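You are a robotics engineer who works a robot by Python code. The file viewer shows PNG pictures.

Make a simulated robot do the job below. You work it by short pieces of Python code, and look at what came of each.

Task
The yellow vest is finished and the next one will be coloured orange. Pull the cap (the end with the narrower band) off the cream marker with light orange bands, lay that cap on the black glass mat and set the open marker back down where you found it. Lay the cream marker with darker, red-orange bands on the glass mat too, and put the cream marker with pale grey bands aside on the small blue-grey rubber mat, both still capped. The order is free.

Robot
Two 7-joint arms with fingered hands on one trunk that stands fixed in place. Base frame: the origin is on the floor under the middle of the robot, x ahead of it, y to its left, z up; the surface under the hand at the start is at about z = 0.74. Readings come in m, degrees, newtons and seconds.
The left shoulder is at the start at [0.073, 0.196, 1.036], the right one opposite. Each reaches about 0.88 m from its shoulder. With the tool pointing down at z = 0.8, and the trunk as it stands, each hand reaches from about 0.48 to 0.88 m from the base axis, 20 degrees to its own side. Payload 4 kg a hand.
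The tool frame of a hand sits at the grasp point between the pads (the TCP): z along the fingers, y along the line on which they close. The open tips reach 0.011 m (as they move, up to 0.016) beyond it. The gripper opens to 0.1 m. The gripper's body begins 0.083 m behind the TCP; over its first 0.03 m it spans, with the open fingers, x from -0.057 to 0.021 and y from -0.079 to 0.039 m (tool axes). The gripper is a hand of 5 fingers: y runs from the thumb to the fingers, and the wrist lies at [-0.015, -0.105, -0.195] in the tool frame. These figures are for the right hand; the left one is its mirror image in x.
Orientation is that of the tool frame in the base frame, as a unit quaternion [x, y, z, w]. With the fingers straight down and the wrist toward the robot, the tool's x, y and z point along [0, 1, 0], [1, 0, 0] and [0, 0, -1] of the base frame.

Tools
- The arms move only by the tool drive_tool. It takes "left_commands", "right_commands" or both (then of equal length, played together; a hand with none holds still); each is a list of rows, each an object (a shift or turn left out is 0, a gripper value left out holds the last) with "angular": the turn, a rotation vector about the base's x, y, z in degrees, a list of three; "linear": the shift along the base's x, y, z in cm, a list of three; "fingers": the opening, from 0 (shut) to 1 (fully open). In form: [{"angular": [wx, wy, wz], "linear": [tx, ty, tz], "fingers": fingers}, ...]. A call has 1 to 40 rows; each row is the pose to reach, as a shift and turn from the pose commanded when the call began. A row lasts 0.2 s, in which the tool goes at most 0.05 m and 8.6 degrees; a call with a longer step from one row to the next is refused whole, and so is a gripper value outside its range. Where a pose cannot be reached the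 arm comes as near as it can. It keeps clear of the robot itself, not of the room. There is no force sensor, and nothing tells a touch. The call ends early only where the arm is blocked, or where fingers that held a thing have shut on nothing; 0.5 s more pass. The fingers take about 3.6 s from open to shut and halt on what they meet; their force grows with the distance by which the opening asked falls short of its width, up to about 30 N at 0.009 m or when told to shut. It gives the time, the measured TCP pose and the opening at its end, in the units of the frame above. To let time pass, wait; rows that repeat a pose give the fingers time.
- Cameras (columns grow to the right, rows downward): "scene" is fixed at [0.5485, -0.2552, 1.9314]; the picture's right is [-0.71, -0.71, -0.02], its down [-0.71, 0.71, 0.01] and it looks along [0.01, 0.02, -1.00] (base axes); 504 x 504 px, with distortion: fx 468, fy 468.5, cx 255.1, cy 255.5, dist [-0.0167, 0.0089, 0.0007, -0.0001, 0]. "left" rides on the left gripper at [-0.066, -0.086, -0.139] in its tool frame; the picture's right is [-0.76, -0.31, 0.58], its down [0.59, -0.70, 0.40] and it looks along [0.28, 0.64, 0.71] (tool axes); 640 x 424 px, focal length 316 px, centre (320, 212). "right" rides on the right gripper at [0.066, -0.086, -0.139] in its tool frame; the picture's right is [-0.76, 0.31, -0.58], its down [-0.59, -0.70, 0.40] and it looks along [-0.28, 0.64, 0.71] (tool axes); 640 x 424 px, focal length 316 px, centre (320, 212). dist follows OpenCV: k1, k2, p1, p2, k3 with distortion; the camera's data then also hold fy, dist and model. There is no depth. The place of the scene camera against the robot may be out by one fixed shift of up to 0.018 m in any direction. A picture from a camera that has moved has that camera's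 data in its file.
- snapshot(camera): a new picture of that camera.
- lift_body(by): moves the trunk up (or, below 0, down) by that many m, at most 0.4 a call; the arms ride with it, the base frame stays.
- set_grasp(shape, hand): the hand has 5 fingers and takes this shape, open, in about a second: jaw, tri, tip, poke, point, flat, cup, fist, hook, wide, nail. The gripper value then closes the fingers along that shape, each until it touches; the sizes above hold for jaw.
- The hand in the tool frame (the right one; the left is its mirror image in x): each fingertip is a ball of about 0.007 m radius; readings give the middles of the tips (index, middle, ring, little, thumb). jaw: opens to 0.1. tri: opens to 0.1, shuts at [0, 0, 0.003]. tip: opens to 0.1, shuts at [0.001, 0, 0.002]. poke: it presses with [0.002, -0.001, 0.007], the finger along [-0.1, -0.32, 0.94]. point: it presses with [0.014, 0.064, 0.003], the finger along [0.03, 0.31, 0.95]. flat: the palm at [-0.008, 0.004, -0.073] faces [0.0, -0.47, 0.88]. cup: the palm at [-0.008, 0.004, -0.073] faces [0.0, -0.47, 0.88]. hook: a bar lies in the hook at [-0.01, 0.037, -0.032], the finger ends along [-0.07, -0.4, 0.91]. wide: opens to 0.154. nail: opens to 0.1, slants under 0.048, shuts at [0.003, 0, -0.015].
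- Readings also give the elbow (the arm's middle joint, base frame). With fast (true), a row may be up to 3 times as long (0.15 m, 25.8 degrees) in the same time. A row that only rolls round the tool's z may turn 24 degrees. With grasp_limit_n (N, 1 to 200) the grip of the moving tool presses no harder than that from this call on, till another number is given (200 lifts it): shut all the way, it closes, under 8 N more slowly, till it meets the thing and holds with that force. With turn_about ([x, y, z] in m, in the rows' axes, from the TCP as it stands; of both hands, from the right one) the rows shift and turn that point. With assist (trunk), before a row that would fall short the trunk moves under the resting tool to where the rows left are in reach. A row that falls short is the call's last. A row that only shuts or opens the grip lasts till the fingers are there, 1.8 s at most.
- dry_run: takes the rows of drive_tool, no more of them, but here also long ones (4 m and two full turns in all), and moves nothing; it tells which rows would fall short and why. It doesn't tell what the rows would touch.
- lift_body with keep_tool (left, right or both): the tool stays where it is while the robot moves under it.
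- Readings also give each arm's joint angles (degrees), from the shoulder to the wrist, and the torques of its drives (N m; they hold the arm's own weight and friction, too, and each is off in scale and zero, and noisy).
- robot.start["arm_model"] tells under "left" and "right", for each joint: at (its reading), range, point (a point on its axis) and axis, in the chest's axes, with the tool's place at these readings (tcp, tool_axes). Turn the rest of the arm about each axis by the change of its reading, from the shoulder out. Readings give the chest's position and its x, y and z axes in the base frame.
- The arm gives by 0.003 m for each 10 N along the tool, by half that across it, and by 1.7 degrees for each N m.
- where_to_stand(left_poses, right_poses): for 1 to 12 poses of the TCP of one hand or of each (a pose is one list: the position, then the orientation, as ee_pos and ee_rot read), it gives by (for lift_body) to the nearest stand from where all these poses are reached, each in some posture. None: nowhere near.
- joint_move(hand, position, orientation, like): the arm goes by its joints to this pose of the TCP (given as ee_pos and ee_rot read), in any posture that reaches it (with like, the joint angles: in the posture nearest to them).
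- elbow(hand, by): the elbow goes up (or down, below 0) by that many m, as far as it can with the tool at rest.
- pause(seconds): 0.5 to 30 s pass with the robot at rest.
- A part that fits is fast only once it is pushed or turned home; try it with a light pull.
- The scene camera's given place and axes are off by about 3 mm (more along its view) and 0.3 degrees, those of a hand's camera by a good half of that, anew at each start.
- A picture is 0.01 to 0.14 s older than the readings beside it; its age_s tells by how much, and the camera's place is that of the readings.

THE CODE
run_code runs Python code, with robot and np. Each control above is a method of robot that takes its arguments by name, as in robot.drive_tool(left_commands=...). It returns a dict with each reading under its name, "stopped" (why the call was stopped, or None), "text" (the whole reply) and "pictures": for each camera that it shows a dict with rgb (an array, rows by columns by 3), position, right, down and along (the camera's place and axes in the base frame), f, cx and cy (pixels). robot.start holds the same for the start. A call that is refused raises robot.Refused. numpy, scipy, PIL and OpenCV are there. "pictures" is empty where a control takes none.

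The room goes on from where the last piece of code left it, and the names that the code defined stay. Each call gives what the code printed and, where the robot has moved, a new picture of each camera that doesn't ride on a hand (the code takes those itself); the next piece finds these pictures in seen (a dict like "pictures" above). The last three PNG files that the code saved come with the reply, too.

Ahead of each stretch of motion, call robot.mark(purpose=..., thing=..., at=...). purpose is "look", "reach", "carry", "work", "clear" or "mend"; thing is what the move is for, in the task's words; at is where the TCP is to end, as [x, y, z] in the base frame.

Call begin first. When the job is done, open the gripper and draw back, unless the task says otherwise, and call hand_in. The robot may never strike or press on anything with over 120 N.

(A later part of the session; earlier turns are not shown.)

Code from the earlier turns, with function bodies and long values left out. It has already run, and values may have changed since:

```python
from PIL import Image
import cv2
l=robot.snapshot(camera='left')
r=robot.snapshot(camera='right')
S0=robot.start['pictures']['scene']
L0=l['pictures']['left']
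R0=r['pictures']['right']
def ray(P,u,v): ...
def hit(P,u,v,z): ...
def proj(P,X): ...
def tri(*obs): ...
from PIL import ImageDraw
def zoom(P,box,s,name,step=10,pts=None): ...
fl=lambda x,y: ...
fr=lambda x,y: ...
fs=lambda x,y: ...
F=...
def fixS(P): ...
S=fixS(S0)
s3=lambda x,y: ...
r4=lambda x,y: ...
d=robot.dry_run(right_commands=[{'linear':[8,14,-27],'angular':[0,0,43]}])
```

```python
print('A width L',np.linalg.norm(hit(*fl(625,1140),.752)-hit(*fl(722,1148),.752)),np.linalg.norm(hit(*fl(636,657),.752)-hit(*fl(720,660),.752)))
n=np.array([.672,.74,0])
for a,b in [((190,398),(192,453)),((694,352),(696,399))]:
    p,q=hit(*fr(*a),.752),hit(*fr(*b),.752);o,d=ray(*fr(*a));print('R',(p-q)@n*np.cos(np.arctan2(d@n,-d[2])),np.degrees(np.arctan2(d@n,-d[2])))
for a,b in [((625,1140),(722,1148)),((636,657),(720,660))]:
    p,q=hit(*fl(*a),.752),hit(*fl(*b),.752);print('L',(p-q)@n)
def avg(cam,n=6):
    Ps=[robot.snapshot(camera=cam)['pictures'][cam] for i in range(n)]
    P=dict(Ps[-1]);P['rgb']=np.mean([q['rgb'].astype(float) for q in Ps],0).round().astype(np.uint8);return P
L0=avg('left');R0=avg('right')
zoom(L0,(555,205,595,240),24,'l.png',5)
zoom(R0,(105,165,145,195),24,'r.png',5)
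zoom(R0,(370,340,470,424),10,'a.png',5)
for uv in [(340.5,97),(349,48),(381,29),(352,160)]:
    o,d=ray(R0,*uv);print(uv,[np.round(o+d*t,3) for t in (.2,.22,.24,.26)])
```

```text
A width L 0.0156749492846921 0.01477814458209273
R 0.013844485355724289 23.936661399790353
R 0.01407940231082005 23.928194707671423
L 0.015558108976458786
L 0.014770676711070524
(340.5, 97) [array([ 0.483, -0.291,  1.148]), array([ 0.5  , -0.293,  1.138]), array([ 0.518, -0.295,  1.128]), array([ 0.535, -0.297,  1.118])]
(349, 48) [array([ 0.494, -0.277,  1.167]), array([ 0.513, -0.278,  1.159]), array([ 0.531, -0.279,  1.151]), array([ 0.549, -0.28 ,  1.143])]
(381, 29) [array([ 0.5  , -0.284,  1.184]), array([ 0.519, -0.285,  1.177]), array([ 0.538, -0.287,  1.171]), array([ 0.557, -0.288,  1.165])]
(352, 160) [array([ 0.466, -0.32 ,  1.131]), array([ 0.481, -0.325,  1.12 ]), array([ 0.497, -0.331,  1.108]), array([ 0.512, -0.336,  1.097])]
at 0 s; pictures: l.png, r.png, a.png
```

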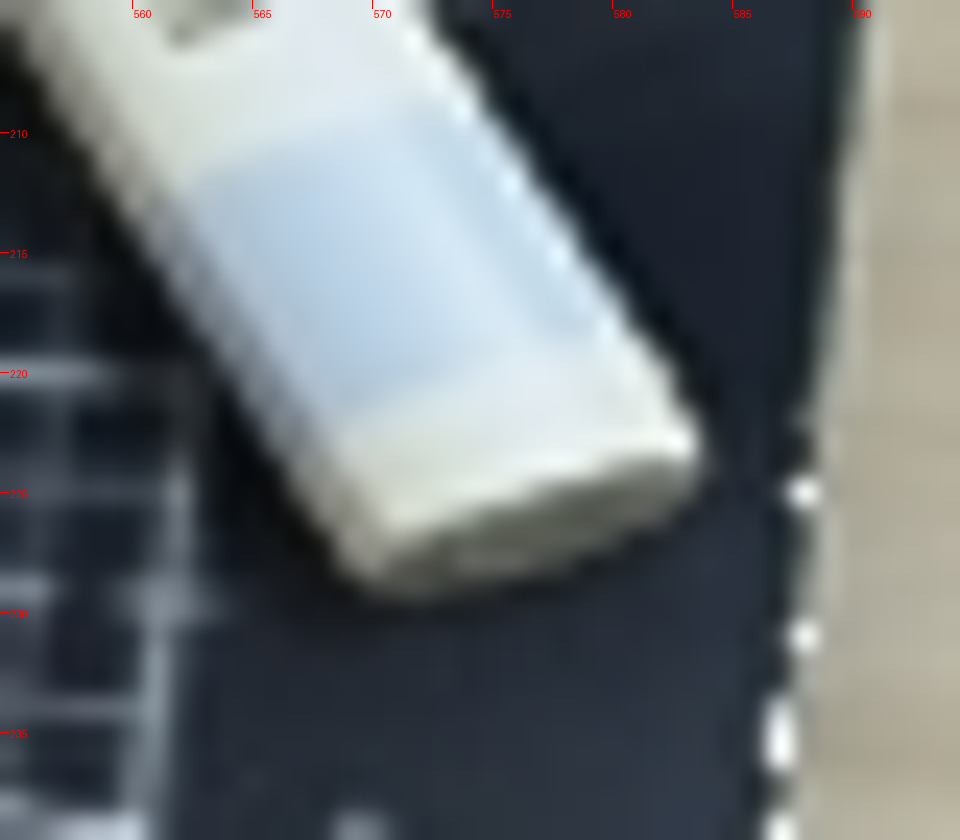

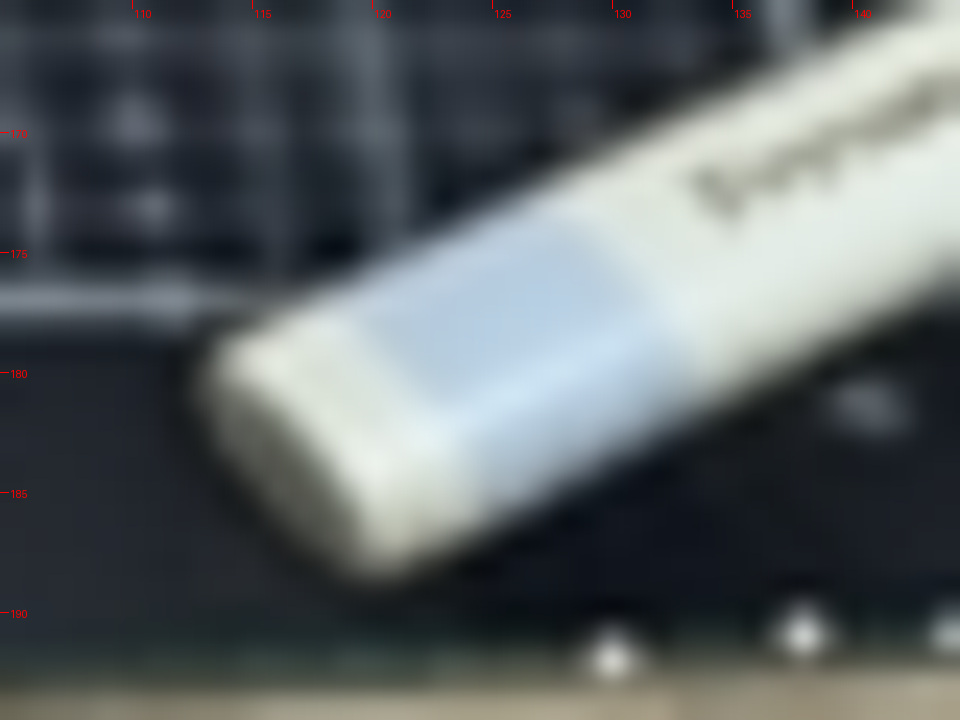

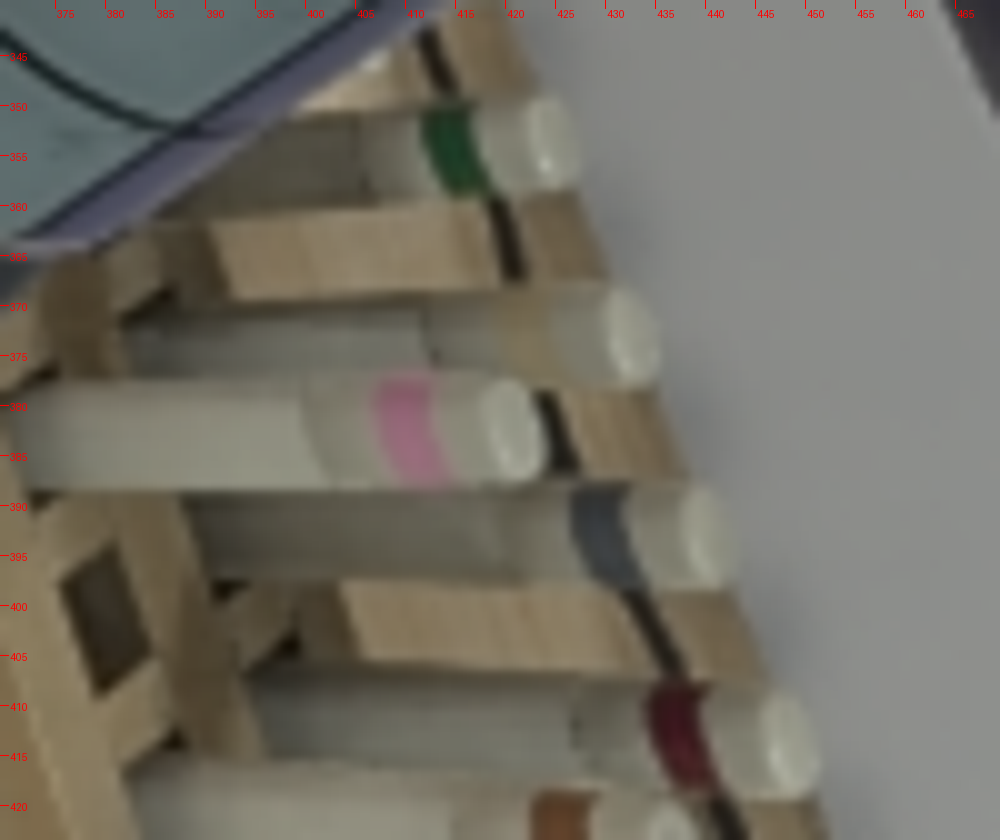

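```python
from scipy.spatial.transform import Rotation as Rot, Slerp
from scipy.optimize import least_squares
from scipy.interpolate import PchipInterpolator
RD=np.array([[0,1,0],[1,0,0],[0,0,-1.]]).T
def Ry(yaw,tx=0,ty=0):  # yaw of tool y; then tilts about tool x, y
    return Rot.from_euler('z',yaw,degrees=True).as_matrix()@RD@Rot.from_euler('xy',[tx,ty],degrees=True).as_matrix()
last=dict(robot.start)
cmd={h:[np.array(last[h+'_ee_pos']),Ry(0),1.0] for h in('left','right')}
AM=robot.start['arm_model']
def fk(h,q,st=None):
    st=st or last;m=AM[h];T=np.eye(4);pts=[]
    for i in range(7):
        p=np.array(m['point'][i]);pts.append((T@np.r_[p,1])[:3])
        a=np.array(m['axis'][i]);R=Rot.from_rotvec(a/np.linalg.norm(a)*np.radians(q[i]-m['at'][i])).as_matrix()
        M=np.eye(4);M[:3,:3]=R;M[:3,3]=p-R@p;T=T@M
    C=np.array(st['chest axes']).T;c=np.array(st['chest position'])
    return c+C@(T@np.r_[m['tcp'],1])[:3],C@T[:3,:3]@np.array(m['tool_axes']).T,c+np.array(pts)@C.T
def ik(h,p,R,q0,st=None):
    lo,hi=np.array(AM[h]['range']).T;q0=np.clip(q0,lo+.01,hi-.01)
    def f(q):
        P,Q,_=fk(h,q,st);return np.r_[(P-p)*100,Rot.from_matrix(Q@R.T).as_rotvec()*20,(q-q0)*.002]
    s=least_squares(f,q0,bounds=(lo,hi));return s.x,np.linalg.norm(s.fun[:6])
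def seg(a,b,r,n=6): return [(np.array(a)*(1-t)+np.array(b)*t,r) for t in np.linspace(0,1,n)]
def handsph(h,p,R,op):
    w=op*.05+.007;s=[]
    for x in(.01,-.011,-.028,-.045):
        s+=seg([x,.02,-.085],[x,max(.04,w+.005),-.04],.011,3)+seg([x,max(.04,w+.005),-.04],[x,w,.003],.008,3)
    s+=seg([0,-w,.003],[0,-.05,-.06],.011,4)+seg([0,-.05,-.06],[-.005,-.04,-.11],.018,3)
    s+=seg([0,.01,-.095],[0,-.04,-.125],.024,3)+seg([-.035,.01,-.095],[-.03,-.04,-.125],.024,3)
    s+=seg([-.015,-.06,-.135],[-.015,-.105,-.195],.042,3)+[(np.array([-.015,-.105,-.195]),.062),(np.array([.066,-.086,-.139]),.035)]
    m=np.array([-1 if h=='left' else 1,1,1]);return [(p+R@(a*m),r) for a,r in s]
def body(h,q,op,st=None):
    P,Q,J=fk(h,q,st);return handsph(h,P,Q,op)+seg(J[1],J[3],.06)+seg(J[3],J[5],.05,8)
OBS={'lamp':((.523,-.33),.057,1.11,1.2),'bottle':((.451,-.364),.03,.74,.84),'lampbase':((.72,-.475),.075,.74,.77)}
def dcyl(X,c,r,z0,z1):
    a=np.hypot(X[0]-c[0],X[1]-c[1])-r;b=max(z0-X[2],X[2]-z1)
    return np.hypot(max(a,0),max(b,0))+min(max(a,b),0)
ROD=seg([.517,-.35,1.186],[.735,-.494,1.2],.012,10)+seg([.74,-.497,1.16],[.74,-.495,.76],.012,14)
RACK=seg([.575,-.585,.86],[.41,-.75,.86],.03,10)+seg([.575,-.57,.77],[.40,-.745,.77],.03,10)
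def clear(sp):
    o={k:min(dcyl(X,*v)-r for X,r in sp) for k,v in OBS.items()}
    o['rod']=dss(sp,ROD);o['rack']=dss(sp,RACK);return o
def dss(a,b):
    A=np.array([x for x,_ in a]);B=np.array([x for x,_ in b]);ra=np.array([r for _,r in a]);rb=np.array([r for _,r in b])
    return (np.linalg.norm(A[:,None]-B[None],axis=2)-ra[:,None]-rb[None]).min()
def sim(h,poses,q=None,verbose=3,st=None):
    q=np.array(last[h+'_joint angles']) if q is None else q;mn={}
    for i,(p,R,f) in enumerate(poses):
        q,e=ik(h,p,R,q,st);c=clear(body(h,q,f,st))
        for k in c: mn[k]=round(float(min(mn.get(k,9),c[k])),3)
        if verbose and(i%verbose==0 or i==len(poses)-1): print(i,np.round(p,3),np.round(q),'e%.2f'%e,'elb',np.round(fk(h,q,st)[2][3],2),'lamp %.3f bot %.3f'%(c['lamp'],c['bottle']))
    print(mn);return q
def yawof(R): return np.degrees(np.arctan2(R[1,1],R[0,1]))
def path(wps,n,ease=True):
    # wps: rows of (t,x,y,z,yaw,fingers)
    W=np.array(wps,float);I=PchipInterpolator(W[:,0],W[:,1:]);out=[]
    for s in np.arange(1,n+1)/n:
        if ease: s=.4*s+.6*(3*s*s-2*s**3)
        v=I(W[0,0]+s*(W[-1,0]-W[0,0]));out.append((v[:3],Ry(v[3]),float(np.clip(v[4],0,1))))
    return out
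def here(h): return [0,*cmd[h][0],yawof(cmd[h][1]),cmd[h][2]]
def rows(h,poses):
    p0,R0_,_=cmd[h]
    return [{'linear':[float(v) for v in (p-p0)*100],'angular':[float(v) for v in Rot.from_matrix(R@R0_.T).as_rotvec(degrees=True)],'fingers':float(f)} for p,R,f in poses]
def show(r,hs):
    print('stopped',r['stopped'],'clock',r.get('clock'),'chest',r.get('chest position'))
    for h in hs:
        Rm=Rot.from_quat(r[h+'_ee_rot']).as_matrix()
        print(h,'pos',r[h+'_ee_pos'],'err',np.round(np.array(r[h+'_ee_pos'])-cmd[h][0],4),'roterr',np.round(Rot.from_matrix(Rm@cmd[h][1].T).as_rotvec(degrees=True),2),'w',r[h+'_gripper_width'])
        print('  tips',r[h+'_fingertips']);print('  q',r[h+'_joint angles'],'tau',r[h+'_joint torques'],'elbow',r[h+'_elbow'])
def go(left=None,right=None,**kw):
    a={}
    if left: a['left_commands']=rows('left',left)
    if right: a['right_commands']=rows('right',right)
    r=robot.drive_tool(**a,**kw);last.update(r)
    for h,P in(('left',left),('right',right)):
        if P: cmd[h]=[np.array(P[-1][0]),P[-1][1],P[-1][2]]
    show(r,[h for h,P in(('left',left),('right',right)) if P])
    if r['stopped']: print(r['text'])
    return r
for h in('left','right'): print(fk(h,last[h+'_joint angles'])[0],fk(h,last[h+'_joint angles'])[2][3])
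P1=path([here('right'),[.3,.395,-.285,1.02,12,.7],[1,.481,-.192,.805,43,.28]],15)
q=sim('right',P1)
print(robot.dry_run(right_commands=rows('right',P1))['text'])
P2=path([[0,.481,-.192,.805,43,.28],[1,.481,-.192,.752,43,.1],[2,.56,-.08,.78,43,.1],[3,.475,-.13,.752,48,.1],[4,.50,-.07,.82,90,.1],[5,.475,-.13,.752,48,.1],[6,.62,-.168,.757,75,.1],[7,.55,-.18,.83,60,.1],[8,.38,-.28,.87,30,.1],[9,.35,-.44,.87,10,.1],[10,.437,-.572,.755,0,.1]],30,False)
q=sim('right',P2,q)
PL=path([here('left'),[1,.59,-.07,.86,-90,.3],[2,.59,-.07,.82,-90,.1],[3,.63,-.03,.757,-90,.1]],18,False)
sim('left',PL)
print(robot.dry_run(left_commands=rows('left',PL))['text'])
print(robot.dry_run(right_commands=rows('right',P1[2::3]+P2))['text'])
```

```text
[0.4938 0.0338 1.0879] [0.3822 0.3212 1.1187]
[ 0.3956 -0.3357  1.1092] [ 0.187  -0.5213  1.0564]
0 [ 0.396 -0.328  1.099] [  95.   74.  -28.  123.   93. -113.   43.] e0.00 elb [ 0.18 -0.52  1.05] lamp -0.001 bot 0.248
3 [ 0.395 -0.299  1.046] [ 85.  80. -28. 131.  95. -99.  41.] e0.00 elb [ 0.15 -0.53  1.04] lamp 0.017 bot 0.195
6 [ 0.4   -0.262  0.973] [ 75.  85. -34. 139.  91. -82.  36.] e0.00 elb [ 0.12 -0.54  1.04] lamp 0.043 bot 0.128
9 [ 0.428 -0.227  0.895] [ 66.  80. -41. 138.  80. -71.  28.] e0.00 elb [ 0.15 -0.53  1.01] lamp 0.065 bot 0.091
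12 [ 0.464 -0.201  0.831] [ 61.  72. -48. 131.  74. -65.  17.] e0.00 elb [ 0.19 -0.52  0.97] lamp 0.057 bot 0.097
14 [ 0.481 -0.192  0.805] [ 59.  68. -50. 126.  73. -63.  11.] e0.00 elb [ 0.2  -0.51  0.95] lamp 0.066 bot 0.093
{'lamp': -0.001, 'bottle': 0.091, 'lampbase': 0.246, 'rod': 0.053, 'rack': 0.244}
every row is in reach
right fingertips at the last pose, as now bent (base frame): [[0.517, -0.151, 0.805], [0.53, -0.162, 0.801], [0.541, -0.174, 0.805], [0.549, -0.188, 0.826], [0.438, -0.232, 0.802]]
0 [ 0.481 -0.192  0.777] [ 56.  67. -51. 126.  70. -60.  10.] e0.00 elb [ 0.2  -0.5   0.94] lamp 0.090 bot 0.074
3 [ 0.501 -0.163  0.759] [ 57.  60. -54. 122.  64. -62.  12.] e0.00 elb [ 0.23 -0.48  0.92] lamp 0.107 bot 0.071
6 [ 0.538 -0.093  0.773] [ 64.  46. -57. 115.  60. -69.  16.] e0.00 elb [ 0.29 -0.43  0.9 ] lamp 0.115 bot 0.060
9 [ 0.481 -0.114  0.77 ] [ 61.  55. -56. 121.  73. -64.  -2.] e0.00 elb [ 0.25 -0.46  0.91] lamp 0.106 bot 0.074
12 [ 0.494 -0.082  0.802] [ 67.  46. -55. 112.  87. -73. -22.] e0.00 elb [ 0.3  -0.43  0.91] lamp 0.082 bot 0.069
15 [ 0.513 -0.145  0.753] [ 57.  55. -52. 115.  72. -64.  -5.] e0.00 elb [ 0.24 -0.46  0.9 ] lamp 0.108 bot 0.054
18 [ 0.609 -0.172  0.773] [ 68.  42. -49.  84.  89. -76. -42.] e0.00 elb [ 0.31 -0.41  0.91] lamp 0.083 bot 0.041
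21 [ 0.495 -0.2    0.848] [ 62.  65. -43. 121.  84. -71.  -3.] e0.00 elb [ 0.22 -0.5   0.95] lamp 0.013 bot 0.099
24 [ 0.365 -0.329  0.87 ] [ 63. 114. -55. 142.  91. -43.  14.] e0.00 elb [-0.01 -0.52  1.12] lamp 0.141 bot 0.031
27 [ 0.362 -0.487  0.853] [ 67. 121. -69. 124. 101. -37.  -2.] e0.00 elb [-0.05 -0.51  1.13] lamp 0.204 bot 0.093
29 [ 0.437 -0.572  0.755] [ 63. 102. -75.  99.  99. -30.  -6.] e0.00 elb [ 0.04 -0.54  1.07] lamp 0.246 bot 0.118
{'lamp': 0.013, 'bottle': 0.03, 'lampbase': 0.174, 'rod': 0.098, 'rack': 0.004}
0 [0.519 0.009 1.035] [ 103.   28.  -59.  111.   72. -100.   54.] e0.00 elb [0.39 0.33 1.07] lamp 0.236 bot 0.376
3 [ 0.576 -0.055  0.905] [ 87.  20. -59.  88.  85. -79. -15.] e0.00 elb [0.4  0.29 0.98] lamp 0.217 bot 0.273
6 [ 0.59 -0.07  0.85] [ 83.  15. -60.  76.  89. -79. -35.] e0.00 elb [0.4  0.26 0.95] lamp 0.237 bot 0.249
9 [ 0.59  -0.07   0.833] [ 82.  15. -61.  76.  88. -78. -36.] e0.00 elb [0.4  0.26 0.94] lamp 0.248 bot 0.246
12 [ 0.592 -0.068  0.811] [ 80.  16. -62.  76.  87. -76. -38.] e0.00 elb [0.39 0.26 0.93] lamp 0.264 bot 0.246
15 [ 0.611 -0.049  0.781] [ 78.  16. -62.  71.  88. -75. -44.] e0.00 elb [0.39 0.26 0.92] lamp 0.303 bot 0.272
17 [ 0.63  -0.03   0.757] [ 77.  16. -61.  64.  88. -75. -51.] e0.00 elb [0.39 0.26 0.92] lamp 0.337 bot 0.298
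{'lamp': 0.217, 'bottle': 0.245, 'lampbase': 0.301, 'rod': 0.299, 'rack': 0.428}
every row is in reach
left fingertips at the last pose, as now bent (base frame): [[0.623, -0.084, 0.757], [0.64, -0.086, 0.753], [0.657, -0.087, 0.757], [0.672, -0.082, 0.778], [0.629, 0.029, 0.754]]
every row is in reach
right fingertips at the last pose, as now bent (base frame): [[0.491, -0.567, 0.755], [0.493, -0.584, 0.751], [0.493, -0.601, 0.755], [0.489, -0.616, 0.776], [0.378, -0.573, 0.752]]
at 0 s; pictures: scene
```

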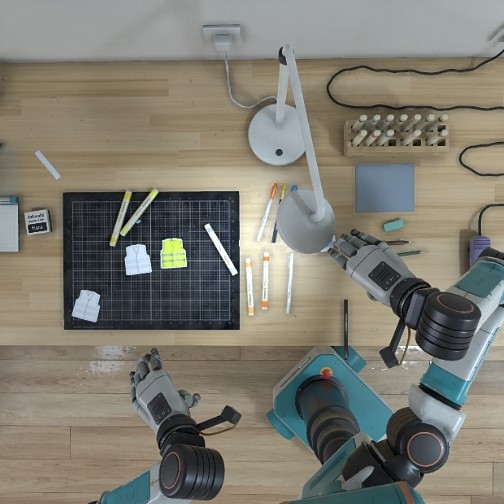

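```python
robot.mark(purpose='reach',thing='cream marker with red-orange bands',at=[0.482,-0.192,0.753])
r=robot.set_grasp(shape='tri',hand='right');last.update(r);show(r,['right'])
P1=path([here('right'),[.3,.385,-.285,1.02,12,.72],[1,.481,-.192,.805,43,.28]],15)
r=go(right=P1)
R1=avg('right',4);Image.fromarray(R1['rgb']).resize((1280,848),Image.BICUBIC).save('r.png')
```

```text
stopped None clock 0.9 chest [0.0531, -0.001, 1.0396]
right pos [0.3971, -0.3341, 1.1092] err [0. 0. 0.] roterr [0. 0. 0.] w 0.0998
  tips [[0.0097, 0.0551, 0.0006], [-0.0089, 0.0567, 0.0047], [-0.0243, -0.0152, -0.0349], [-0.0348, -0.0137, -0.0424], [-0.0004, -0.0583, 0.0026]]
  q [96.8, 73.1, -27.9, 121.1, 92.3, -115.2, 42.4] tau [8.83, 0.52, 5.27, -1.51, -0.5, 0.48, -0.04] elbow [0.1886, -0.5182, 1.0571]
stopped None clock 5.0 chest [0.053, -0.0009, 1.0398]
right pos [0.4814, -0.1936, 0.807] err [ 0.0004 -0.0016  0.002 ] roterr [ 0.    0.   -0.03] w 0.0275
  tips [[0.0092, 0.0207, 0.004], [-0.0094, 0.0221, 0.0036], [-0.0239, -0.0166, -0.0414], [-0.0332, -0.0169, -0.049], [-0.0005, -0.0219, 0.0028]]
  q [66.2, 69.8, -57.6, 126.4, 74.3, -60.2, 11.3] tau [11.04, 5.4, 9.07, 1.12, -0.1, 0.73, 0.08] elbow [0.2013, -0.5088, 0.9711]
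at 5 s; pictures: scene, r.png
```

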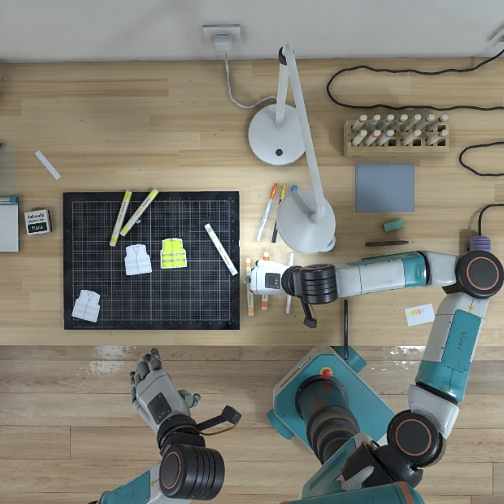

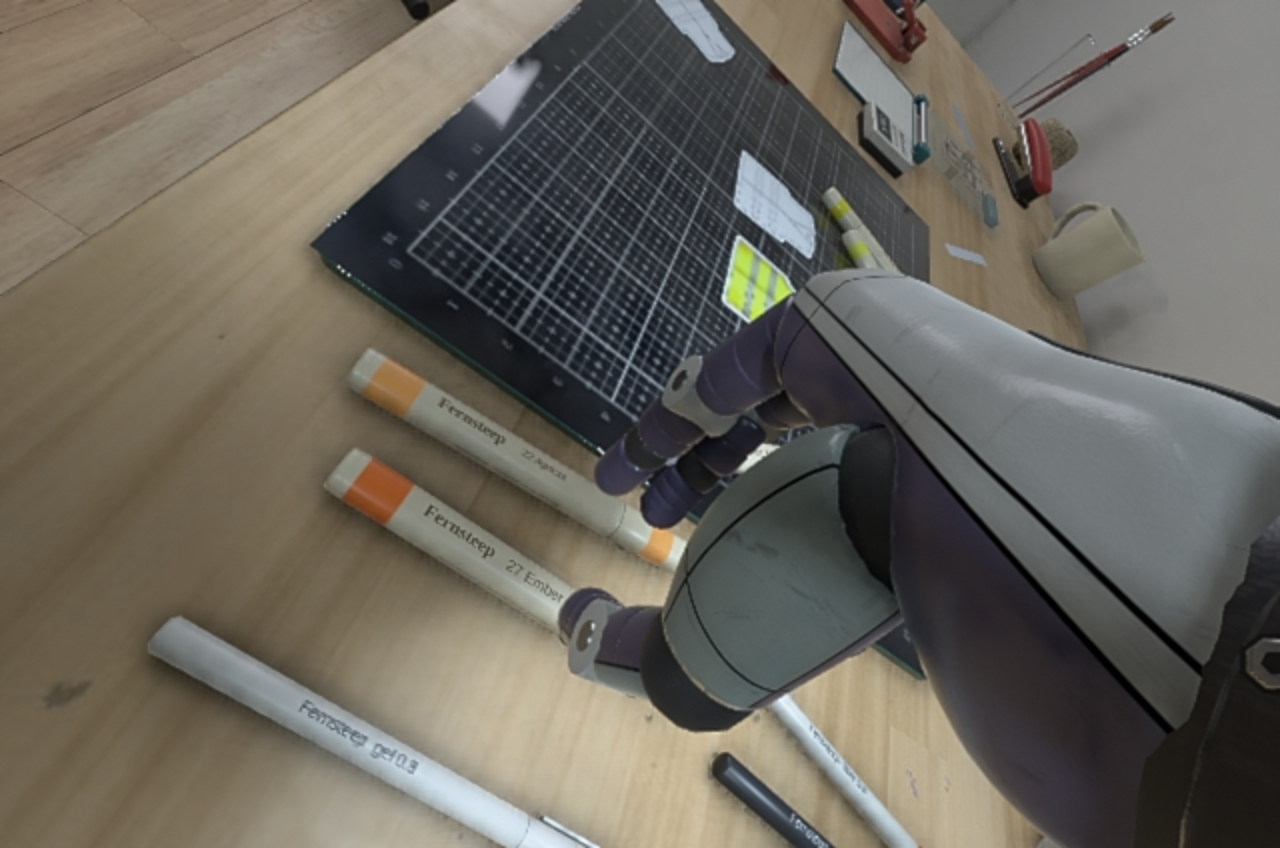

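```python
cmd['right'][0]=cmd['right'][0]+np.array([.0004,-.0016,.002])
def tips(h):
    Rm=Rot.from_quat(last[h+'_ee_rot']).as_matrix();return np.array(last[h+'_ee_pos'])+np.array(last[h+'_fingertips'])@Rm.T
zoom(R1,(145,100,355,345),6,'r.png',10,tips('right'))
zoom(R1,(340,60,480,180),8,'a.png')
zoom(R0,(70,20,240,130),7,'l.png')
```

```text
at 5 s; pictures: r.png, a.png, l.png
```

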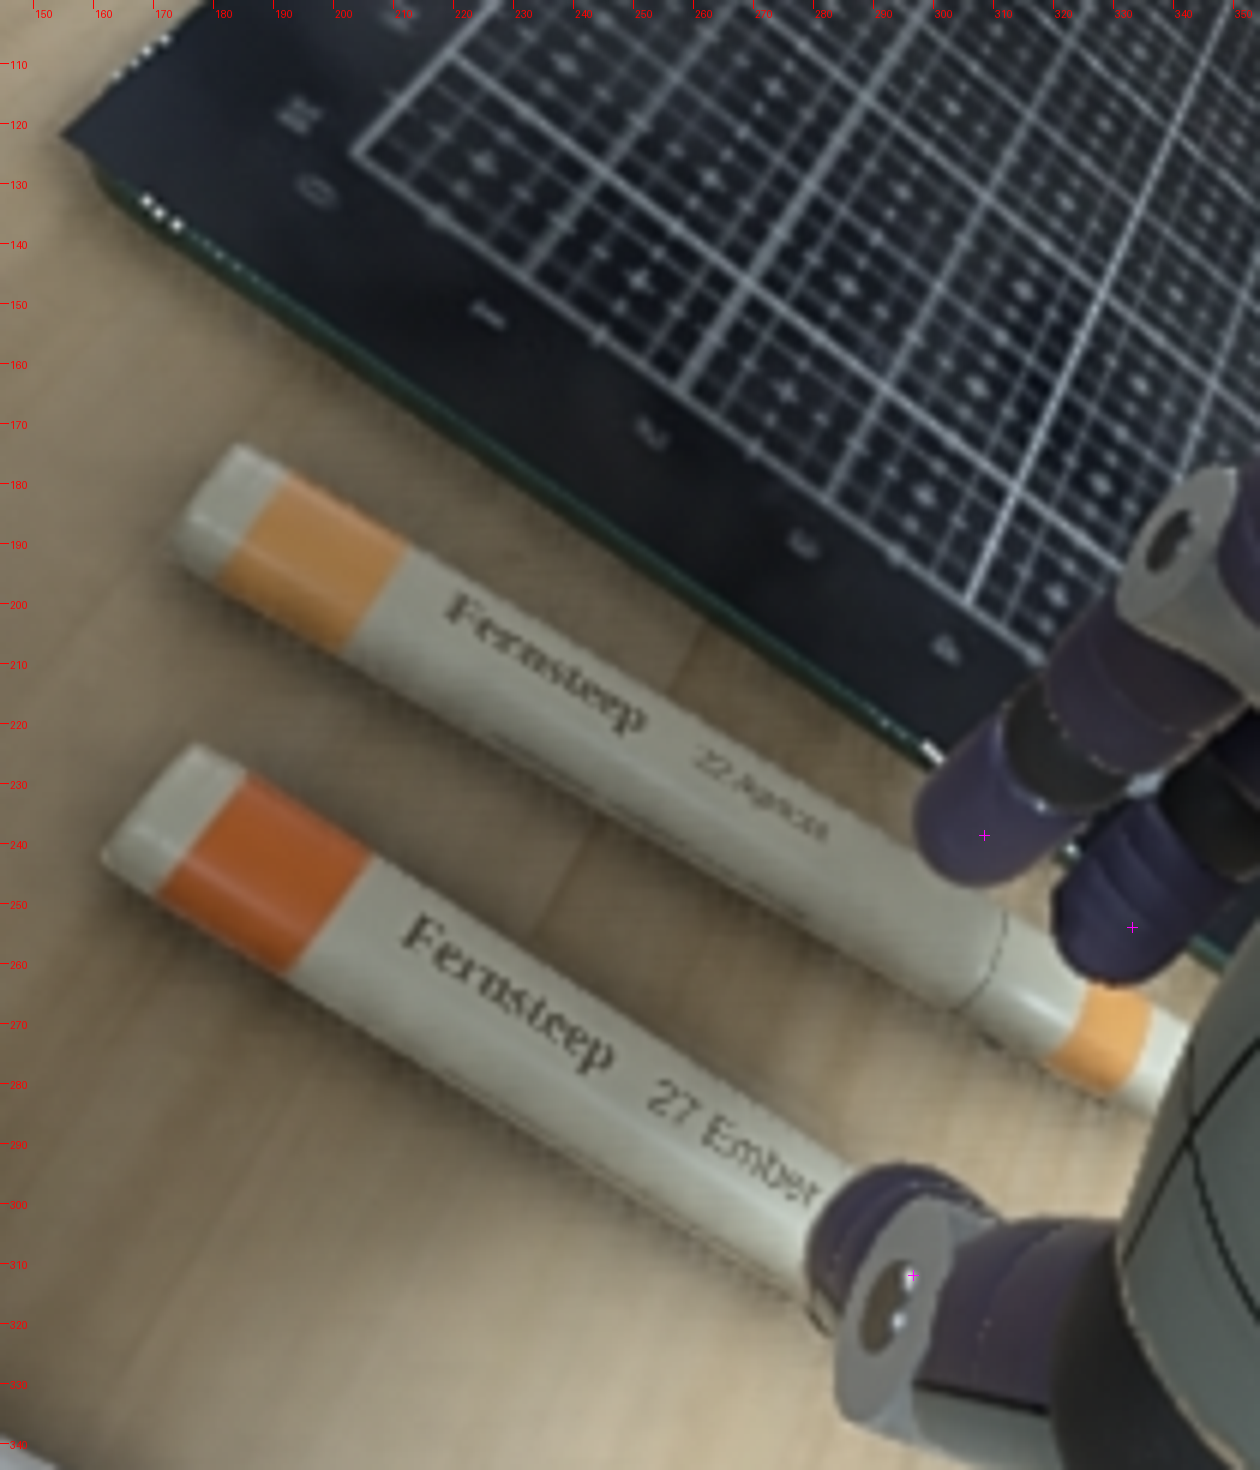

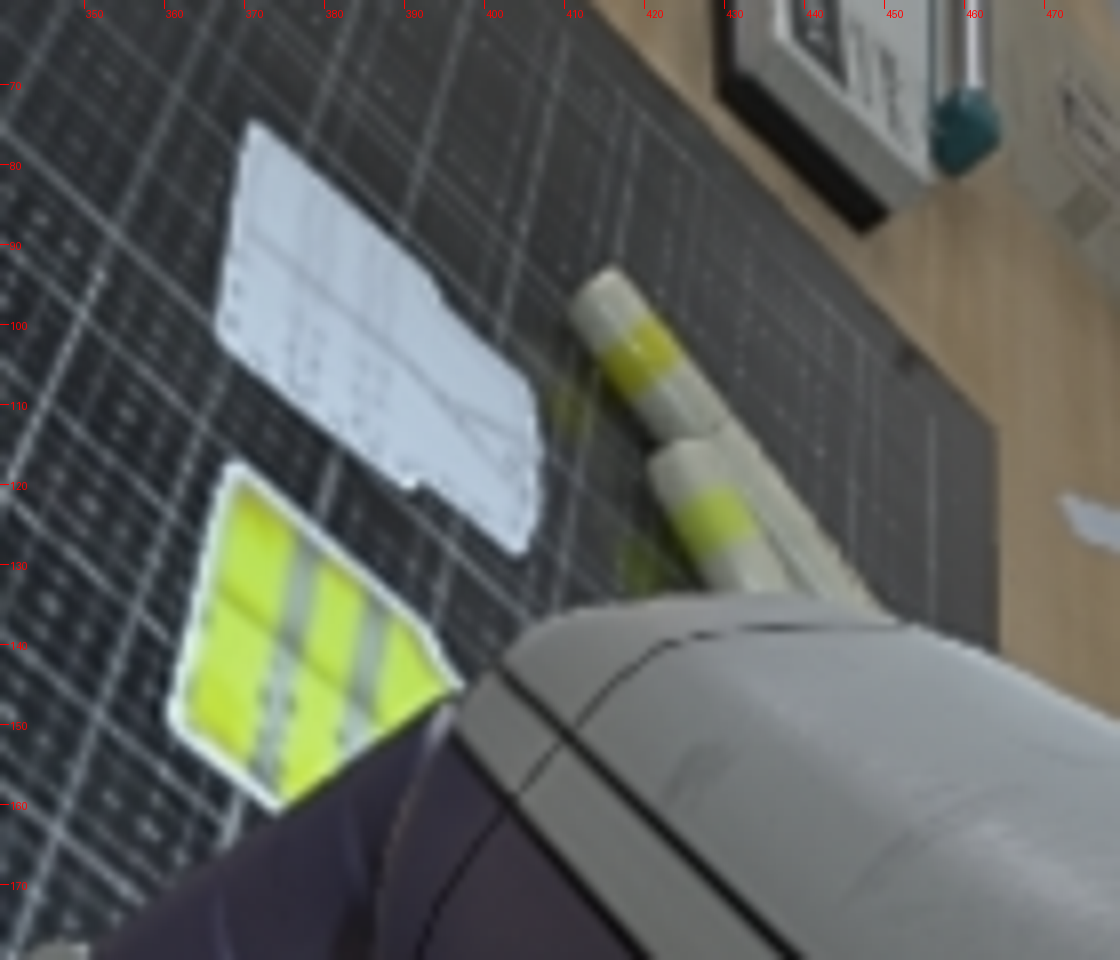

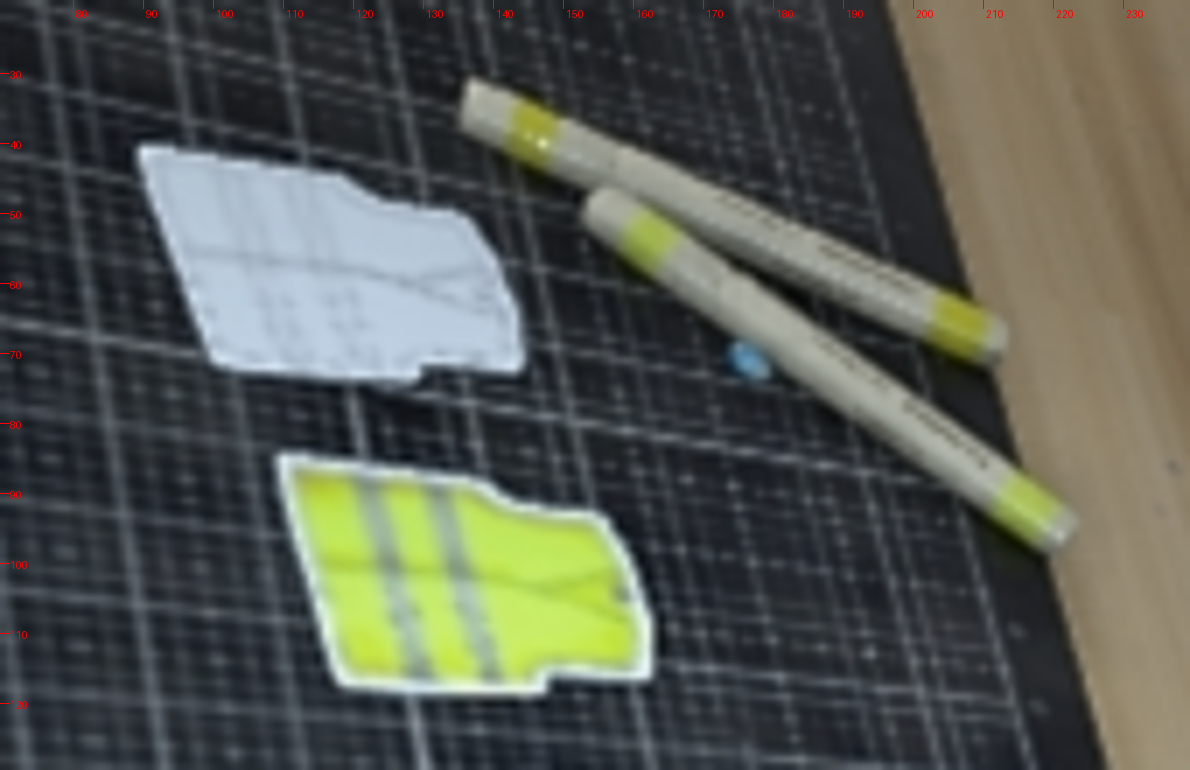

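```python
Z=lambda box,s:(lambda x,y:(x/s+box[0],y/s+box[1]))
a6=Z((145,100),6);a8=Z((340,60),8);b7=Z((70,20),7);b5=Z((0,130),5);l5=Z((480,80),5);m5=Z((280,80),5);f2=Z((0,0),2);b4=Z((270,10),4)
def adj(P,d):
    C=np.array([P['right'],P['down'],P['along']]).T;C2=C@Rot.from_rotvec(d[3:]).as_matrix()
    Q=dict(P);Q['position']=np.array(P['position'])+C@d[:3];Q['right'],Q['down'],Q['along']=C2.T;return Q
# grid obs: (col from right, row)
G=[('R1',0,0,a6(353,153)),('R1',0,1,a6(522,277)),('R1',0,2,a6(681,392)),('R1',0,3,a6(827,500)),('R1',0,4,a6(969,604)),('R1',1,0,a6(446,55)),('R1',1,2,a6(750,282)),('R1',1,4,a6(1018,487)),
('R0',0,0,b5(32,241)),('R0',0,12,b5(1150,232)),('R0',0,4,b5(509,238)),('R0',0,2,b5(287,240)),
('L0',0,0,l5(355,1195)),('L0',0,12,l5(488,138)),('L0',0,4,l5(406,798)),('L0',1,0,l5(229,1163)),('L0',0,2,l5(381,988))]
PT=[('m',{'R1':a8(250,117),'R0':b7(136,146),'L0':m5(503,664)}),('m',{'R1':a8(213,338),'R0':b7(212,367),'L0':m5(680,659)}),
('m',{'R1':a8(228,459),'R0':b7(276,453),'L0':m5(753,637)}),('m',{'R1':a8(164,722),'R0':b7(339,688),'L0':m5(971,640)}),
('m',{'R1':a6(60,134),'L0':l5(477,1335)}),('m',{'R1':f2(924,679),'L0':l5(612,52),'R0':b5(1222,288)}),('m',{'R1':a8(997,428),'L0':m5(316,220)}),
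('d',{'R1':f2(68,693),'R0':b5(141,886)}),('d',{'R1':f2(649,718),'R0':b5(809,556)}),('d',{'R1':f2(912,783),'R0':b5(1228,420)})]
T1=tips('right');T0=np.array(robot.start['right_ee_pos'])+np.array(robot.start['right_fingertips'])@Rot.from_quat(robot.start['right_ee_rot']).as_matrix().T
TP=[('R1',T1[0],a6(977,823)),('R1',T1[1],a6(1117,920)),('R0',T0[0],b4(248,750)),('R0',T0[1],b4(313,812)),('R0',T0[2],b4(398,860))]
CAM={'R0':R0,'R1':R1,'L0':L0}
x0=np.r_[np.zeros(12),.4755,-.0575,.75,-45,.0252,.745,np.concatenate([hit(R1,*o['R1'],.748)[:2] for _,o in PT])]
def res(x):
    C={k:adj(P,x[:6] if k[0]=='R' else x[6:12]) for k,P in CAM.items()}
    t=np.radians(x[15]);V=np.array([np.cos(t),np.sin(t),0]);U=np.array([-np.sin(t),np.cos(t),0]);e=[]
    for k,i,j,uv in G: e+=list((proj(C[k],x[12:15]+x[16]*(i*U+j*V))-uv)/.5)
    for n,(pl,o) in enumerate(PT):
        X=np.r_[x[18+2*n:20+2*n],x[14] if pl=='m' else x[17]]
        for k,uv in o.items(): e+=list((proj(C[k],X)-uv)/.6)
    for k,X,uv in TP: e+=list((proj(C[k],X)-uv)/1.5)
    return np.r_[e,x[:3]/.0017,x[3:6]/.003,x[6:9]/.0017,x[9:12]/.003]
s=least_squares(res,x0,x_scale='jac');x=s.x;sd=np.sqrt(np.diag(np.linalg.inv(s.jac.T@s.jac)))
print(x[:18],sd[:18],np.round(s.fun,1),sep='\n')
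DR,DL=x[:6].copy(),x[6:12].copy()
```

```text
[ -0.0003   0.0002  -0.0025  -0.0007   0.0035  -0.0014   0.0001   0.0007
   0.0011   0.0002  -0.002    0.0049   0.4768  -0.0554   0.7462 -44.8769
   0.0254   0.7422]
[0.0005 0.0006 0.001  0.0019 0.0012 0.0015 0.0013 0.0012 0.0012 0.0021
 0.0022 0.0022 0.0009 0.0008 0.0012 0.1518 0.0001 0.0018]
[ 0.8  0.4 -0.1 -0.1 -1.  -0.  -0.5  0.1 -1.5 -0.4  0.9 -0.6 -0.8  0.3
 -1.1  0.3  0.1  0.2 -0.2 -0.8  0.4 -0.6  0.9 -0.4 -0.1 -0.4  0.2 -1.4
 -0.4 -0.9  0.3  0.4 -0.1  0.1 -0.3  1.2 -0.5 -0.9  0.1 -0.2 -0.5  0.4
 -0.1 -0.4 -0.  -0.4  0.  -0.3 -0.2 -0.2  0.4 -0.4 -0.5  0.8 -0.3 -0.6
 -0.2 -0.3  0.5  0.1  0.1  0.9  4.7  0.8  0.   3.4 -2.5 -0.2 -0.7  0.2
 -0.2 -0.5 -0.4 -0.7  1.5  0.7 -0.1 -0.3  0.5  0.6  0.1  0.2 -0.4 -0.3
  0.1  0.4  0.7 -0.3  0.3  0.9  0.3  0.3 -0.2  0.2 -0.1  0.1 -1.5 -0.2
  1.2 -0.5  0.   0.4  0.7  0.1 -0.7  1.6]
at 5 s; pictures: none, as the robot has not moved
```

```python
del PT[5][1]['R1']
s=least_squares(lambda x:np.r_[res(x),(x[16]-.0254)/2e-5],x,x_scale='jac',loss='soft_l1');x=s.x;print(x[:18])
DR,DL=x[:6].copy(),x[6:12].copy();ZM=x[14]
cR0,cR1,cL0=adj(R0,DR),adj(R1,DR),adj(L0,DL)
def sil(P,uv,c,ang,a,b,roll=0):
    ax=np.array([np.cos(np.radians(ang)),np.sin(np.radians(ang)),0]);n=np.array([-ax[1],ax[0],0])
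    o,d=ray(P,*uv);m=np.cross(d,ax);m/=np.linalg.norm(m)
    return abs((o-c)@m)-np.hypot(a*(m@n),b*m[2])
OA=[(cR1,a6(*q)) for q in [(289,470),(413,543),(1010,911),(1150,1003),(217,580),(338,652),(950,1011),(1049,1064)]]+[(cL0,l5(*q)) for q in [(625,1140),(722,1148),(636,657),(720,660)]]+[(cR0,b5(*q)) for q in [(190,398),(192,453),(694,352),(696,399)]]
OB=[(cR1,a6(*q)) for q in [(249,772),(375,852),(850,1168),(156,893),(282,975),(800,1299)]]+[(cR0,b5(*q)) for q in [(280,517),(282,576),(776,484),(777,531)]]
def rm(x):
    cA=np.array([.5,-.1526,x[4]])+x[0]*np.array([.672,.74,0]);cB=np.array([.482,-.1915,x[4]])+x[2]*np.array([.733,.68,0])
    return np.array([sil(P,uv,cA,x[1],x[5],x[6])*(1 if P is cR1 else .4) for P,uv in OA]+[sil(P,uv,cB,x[3],x[5],x[6])*(1 if P is cR1 else .4) for P,uv in OB])*1000
s=least_squares(rm,[0,-42,0,-47,.747,.0075,.0055],x_scale='jac');print(s.x,np.round(s.fun,1));xm=s.x
cA=np.array([.5,-.1526,xm[4]])+xm[0]*np.array([.672,.74,0]);cB=np.array([.482,-.1915,xm[4]])+xm[2]*np.array([.733,.68,0])
ux=lambda a:np.array([np.cos(np.radians(a)),np.sin(np.radians(a)),0])
for nm,c,an,L_ in [('A',cA,xm[1],[(cR0,b5(755,370),0),(cR0,b5(112,434),0),(cR1,a6(203,495),0),(cL0,l5(678,596),.004),(cR1,a6(992,965),.004),(cL0,l5(677,733),.005)]),('B',cB,xm[3],[(cR0,b5(835,503),0),(cR0,b5(208,553),0),(cR1,a6(143,797),0)])]:
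    print(nm,c,[round(float((hit(P,*uv,xm[4]+dz)-c)@ux(an)),4) for P,uv,dz in L_])
print('mat edge top/bottom',hit(cR1,*a6(600,520),ZM),[hit(cR1,*a6(592,536),z)@ux(45)-hit(cR1,*a6(600,520),ZM)@ux(45) for z in(.743,.742,.741)])
print('G',hit(cR0,*b5(968,80),ZM+.0055),hit(cR0,*b5(586,271),ZM+.0055),hit(cL0,*l5(216,309),ZM+.0055),hit(cL0,*l5(486,735),ZM+.0055))
print((cA-cB)@ux(43), tips('right'))
```

```text
[  0.0004   0.0012  -0.0002   0.0024   0.0021  -0.0007  -0.0008   0.0004
   0.0012   0.0003  -0.0011   0.002    0.4776  -0.0559   0.7462 -44.7857
   0.0254   0.7393]
[  0.0012 -42.064    0.0011 -47.0557   0.7459   0.0078   0.0065] [-0.1  0.2  0.2 -0.5  0.1  0.2  0.2 -0.4 -0.1  0.1 -0.2 -0.1  0.1 -0.5
  0.  -0.4 -0.   0.2 -0.   0.1  0.3  0.2  0.2 -0.3 -0.  -0.4]
A [ 0.5008 -0.1517  0.7459] [0.0758, -0.0723, -0.0715, 0.0753, 0.0393, 0.039]
B [ 0.4828 -0.1908  0.7459] [0.0757, -0.0716, -0.0717]
mat edge top/bottom [ 0.4955 -0.1103  0.7462] [np.float64(-0.00045626679584392926), np.float64(0.0002963171173554491), np.float64(0.001048901030554772)]
G [ 0.6953 -0.188   0.7517] [ 0.5513 -0.1496  0.7517] [ 0.6955 -0.1887  0.7517] [ 0.551  -0.1496  0.7517]
0.03988188055317935 [[ 0.4903 -0.1728  0.803 ]
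 [ 0.504  -0.1854  0.8034]
 [ 0.4855 -0.2224  0.8484]
 [ 0.4917 -0.2294  0.856 ]
 [ 0.4657 -0.2089  0.8042]]
at 5 s; pictures: none, as the robot has not moved
```

```python
r=go(right=path([here('right'),[.5,.4838,-.1925,.778,43,.28],[1,.4842,-.1923,.7515,43,.28]],6))
R2=adj(avg('right',3),DR);zoom(R2,(100,80,400,380),4,'r.png',10,list(tips('right'))+[cB+.002*ux(-47),cB-.0716*ux(-47),cA-.0716*ux(-42)])
```

```text
stopped None clock 6.5 chest [0.0527, -0.0009, 1.0399]
right pos [0.4821, -0.1905, 0.7506] err [-0.0021  0.0018 -0.0009] roterr [ 0.    0.   -0.03] w 0.028
  tips [[0.0092, 0.0207, 0.004], [-0.0094, 0.0221, 0.0036], [-0.0239, -0.0166, -0.0414], [-0.0332, -0.0169, -0.049], [-0.0005, -0.0219, 0.0028]]
  q [60.2, 68.4, -60.4, 124.2, 67.4, -54.4, 11.0] tau [9.42, 5.77, 7.05, 1.42, -0.19, 0.48, 0.02] elbow [0.1953, -0.5041, 0.9522]
at 7 s; pictures: scene, r.png
```

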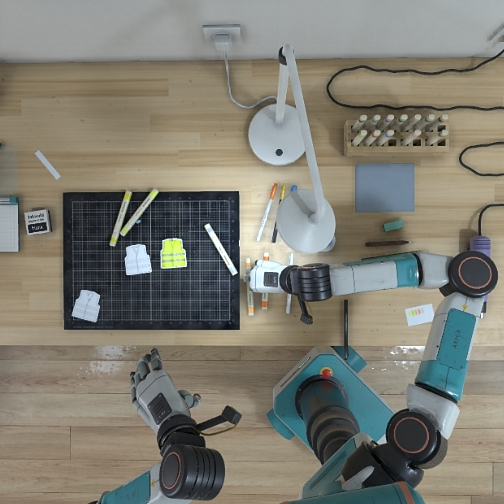

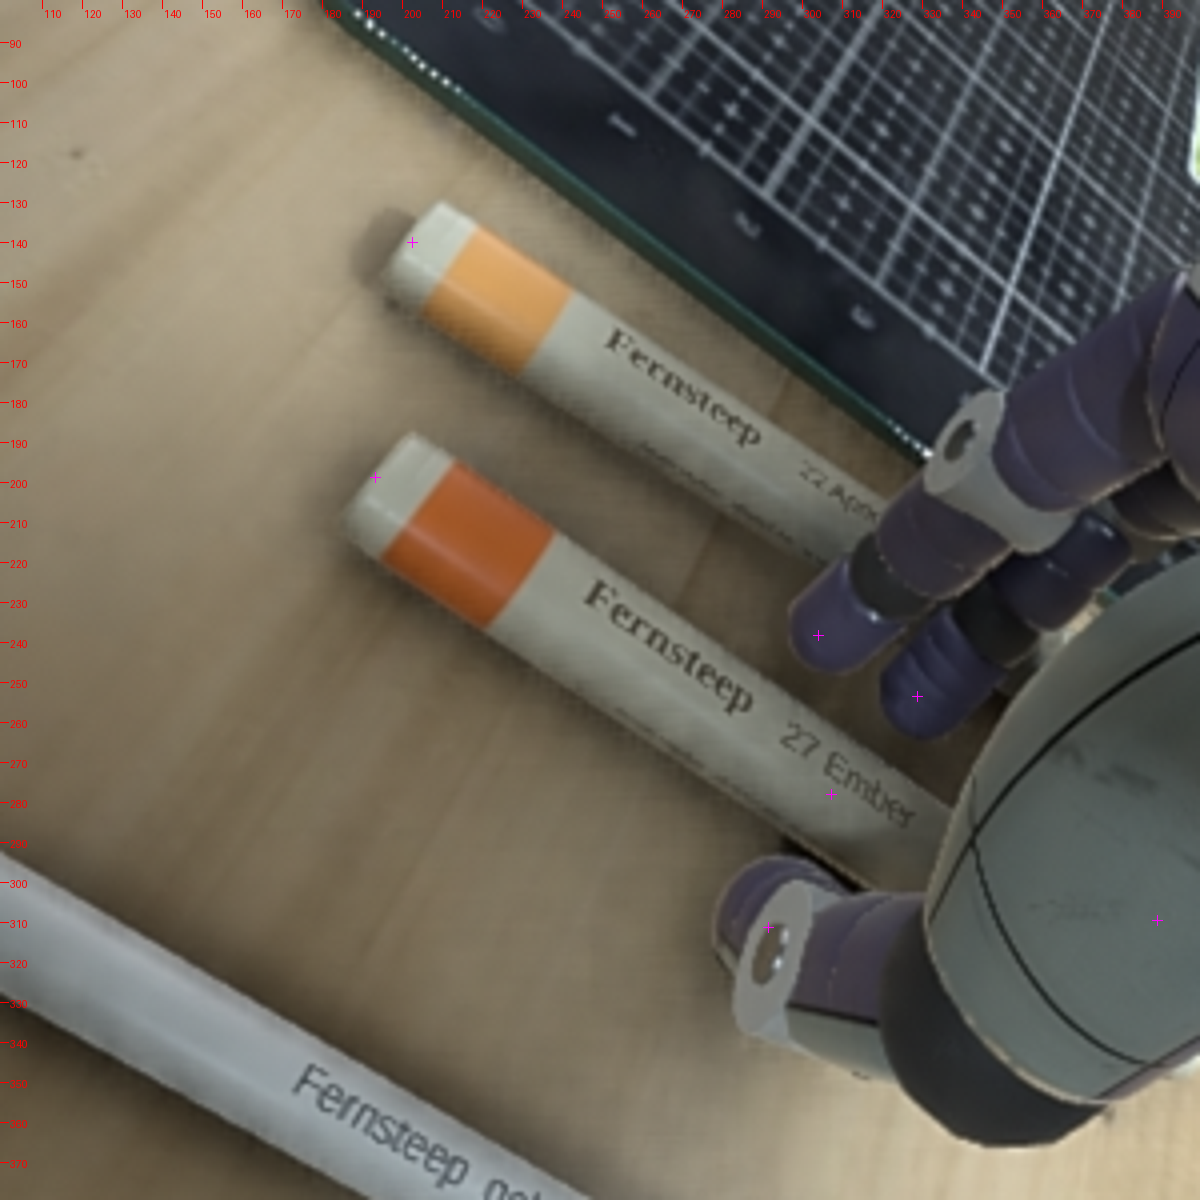

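```python
def hold(h,f,n=1): return [(cmd[h][0].copy(),cmd[h][1],f)]*n
r=go(right=hold('right',0),grasp_limit_n=10)
R3=adj(avg('right',3),DR);zoom(R3,(100,80,400,380),4,'r.png',10,list(tips('right'))+[cB+.002*ux(-47),cB-.0716*ux(-47),cA-.0716*ux(-42)])
```

```text
stopped None clock 8.6 chest [0.0528, -0.0009, 1.0398]
right pos [0.4819, -0.1906, 0.7505] err [-0.0023  0.0017 -0.001 ] roterr [ 0.    0.   -0.03] w 0.0105
  tips [[0.0078, 0.0103, 0.0026], [-0.0081, 0.0104, 0.0032], [-0.0231, -0.0188, -0.0466], [-0.0315, -0.0168, -0.0576], [0.0, -0.0151, 0.0028]]
  q [60.2, 68.4, -60.4, 124.2, 67.4, -54.4, 11.0] tau [9.27, 5.61, 7.28, 1.35, -0.19, 0.64, 0.0] elbow [0.1977, -0.507, 0.9497]
at 9 s; pictures: scene, r.png
```

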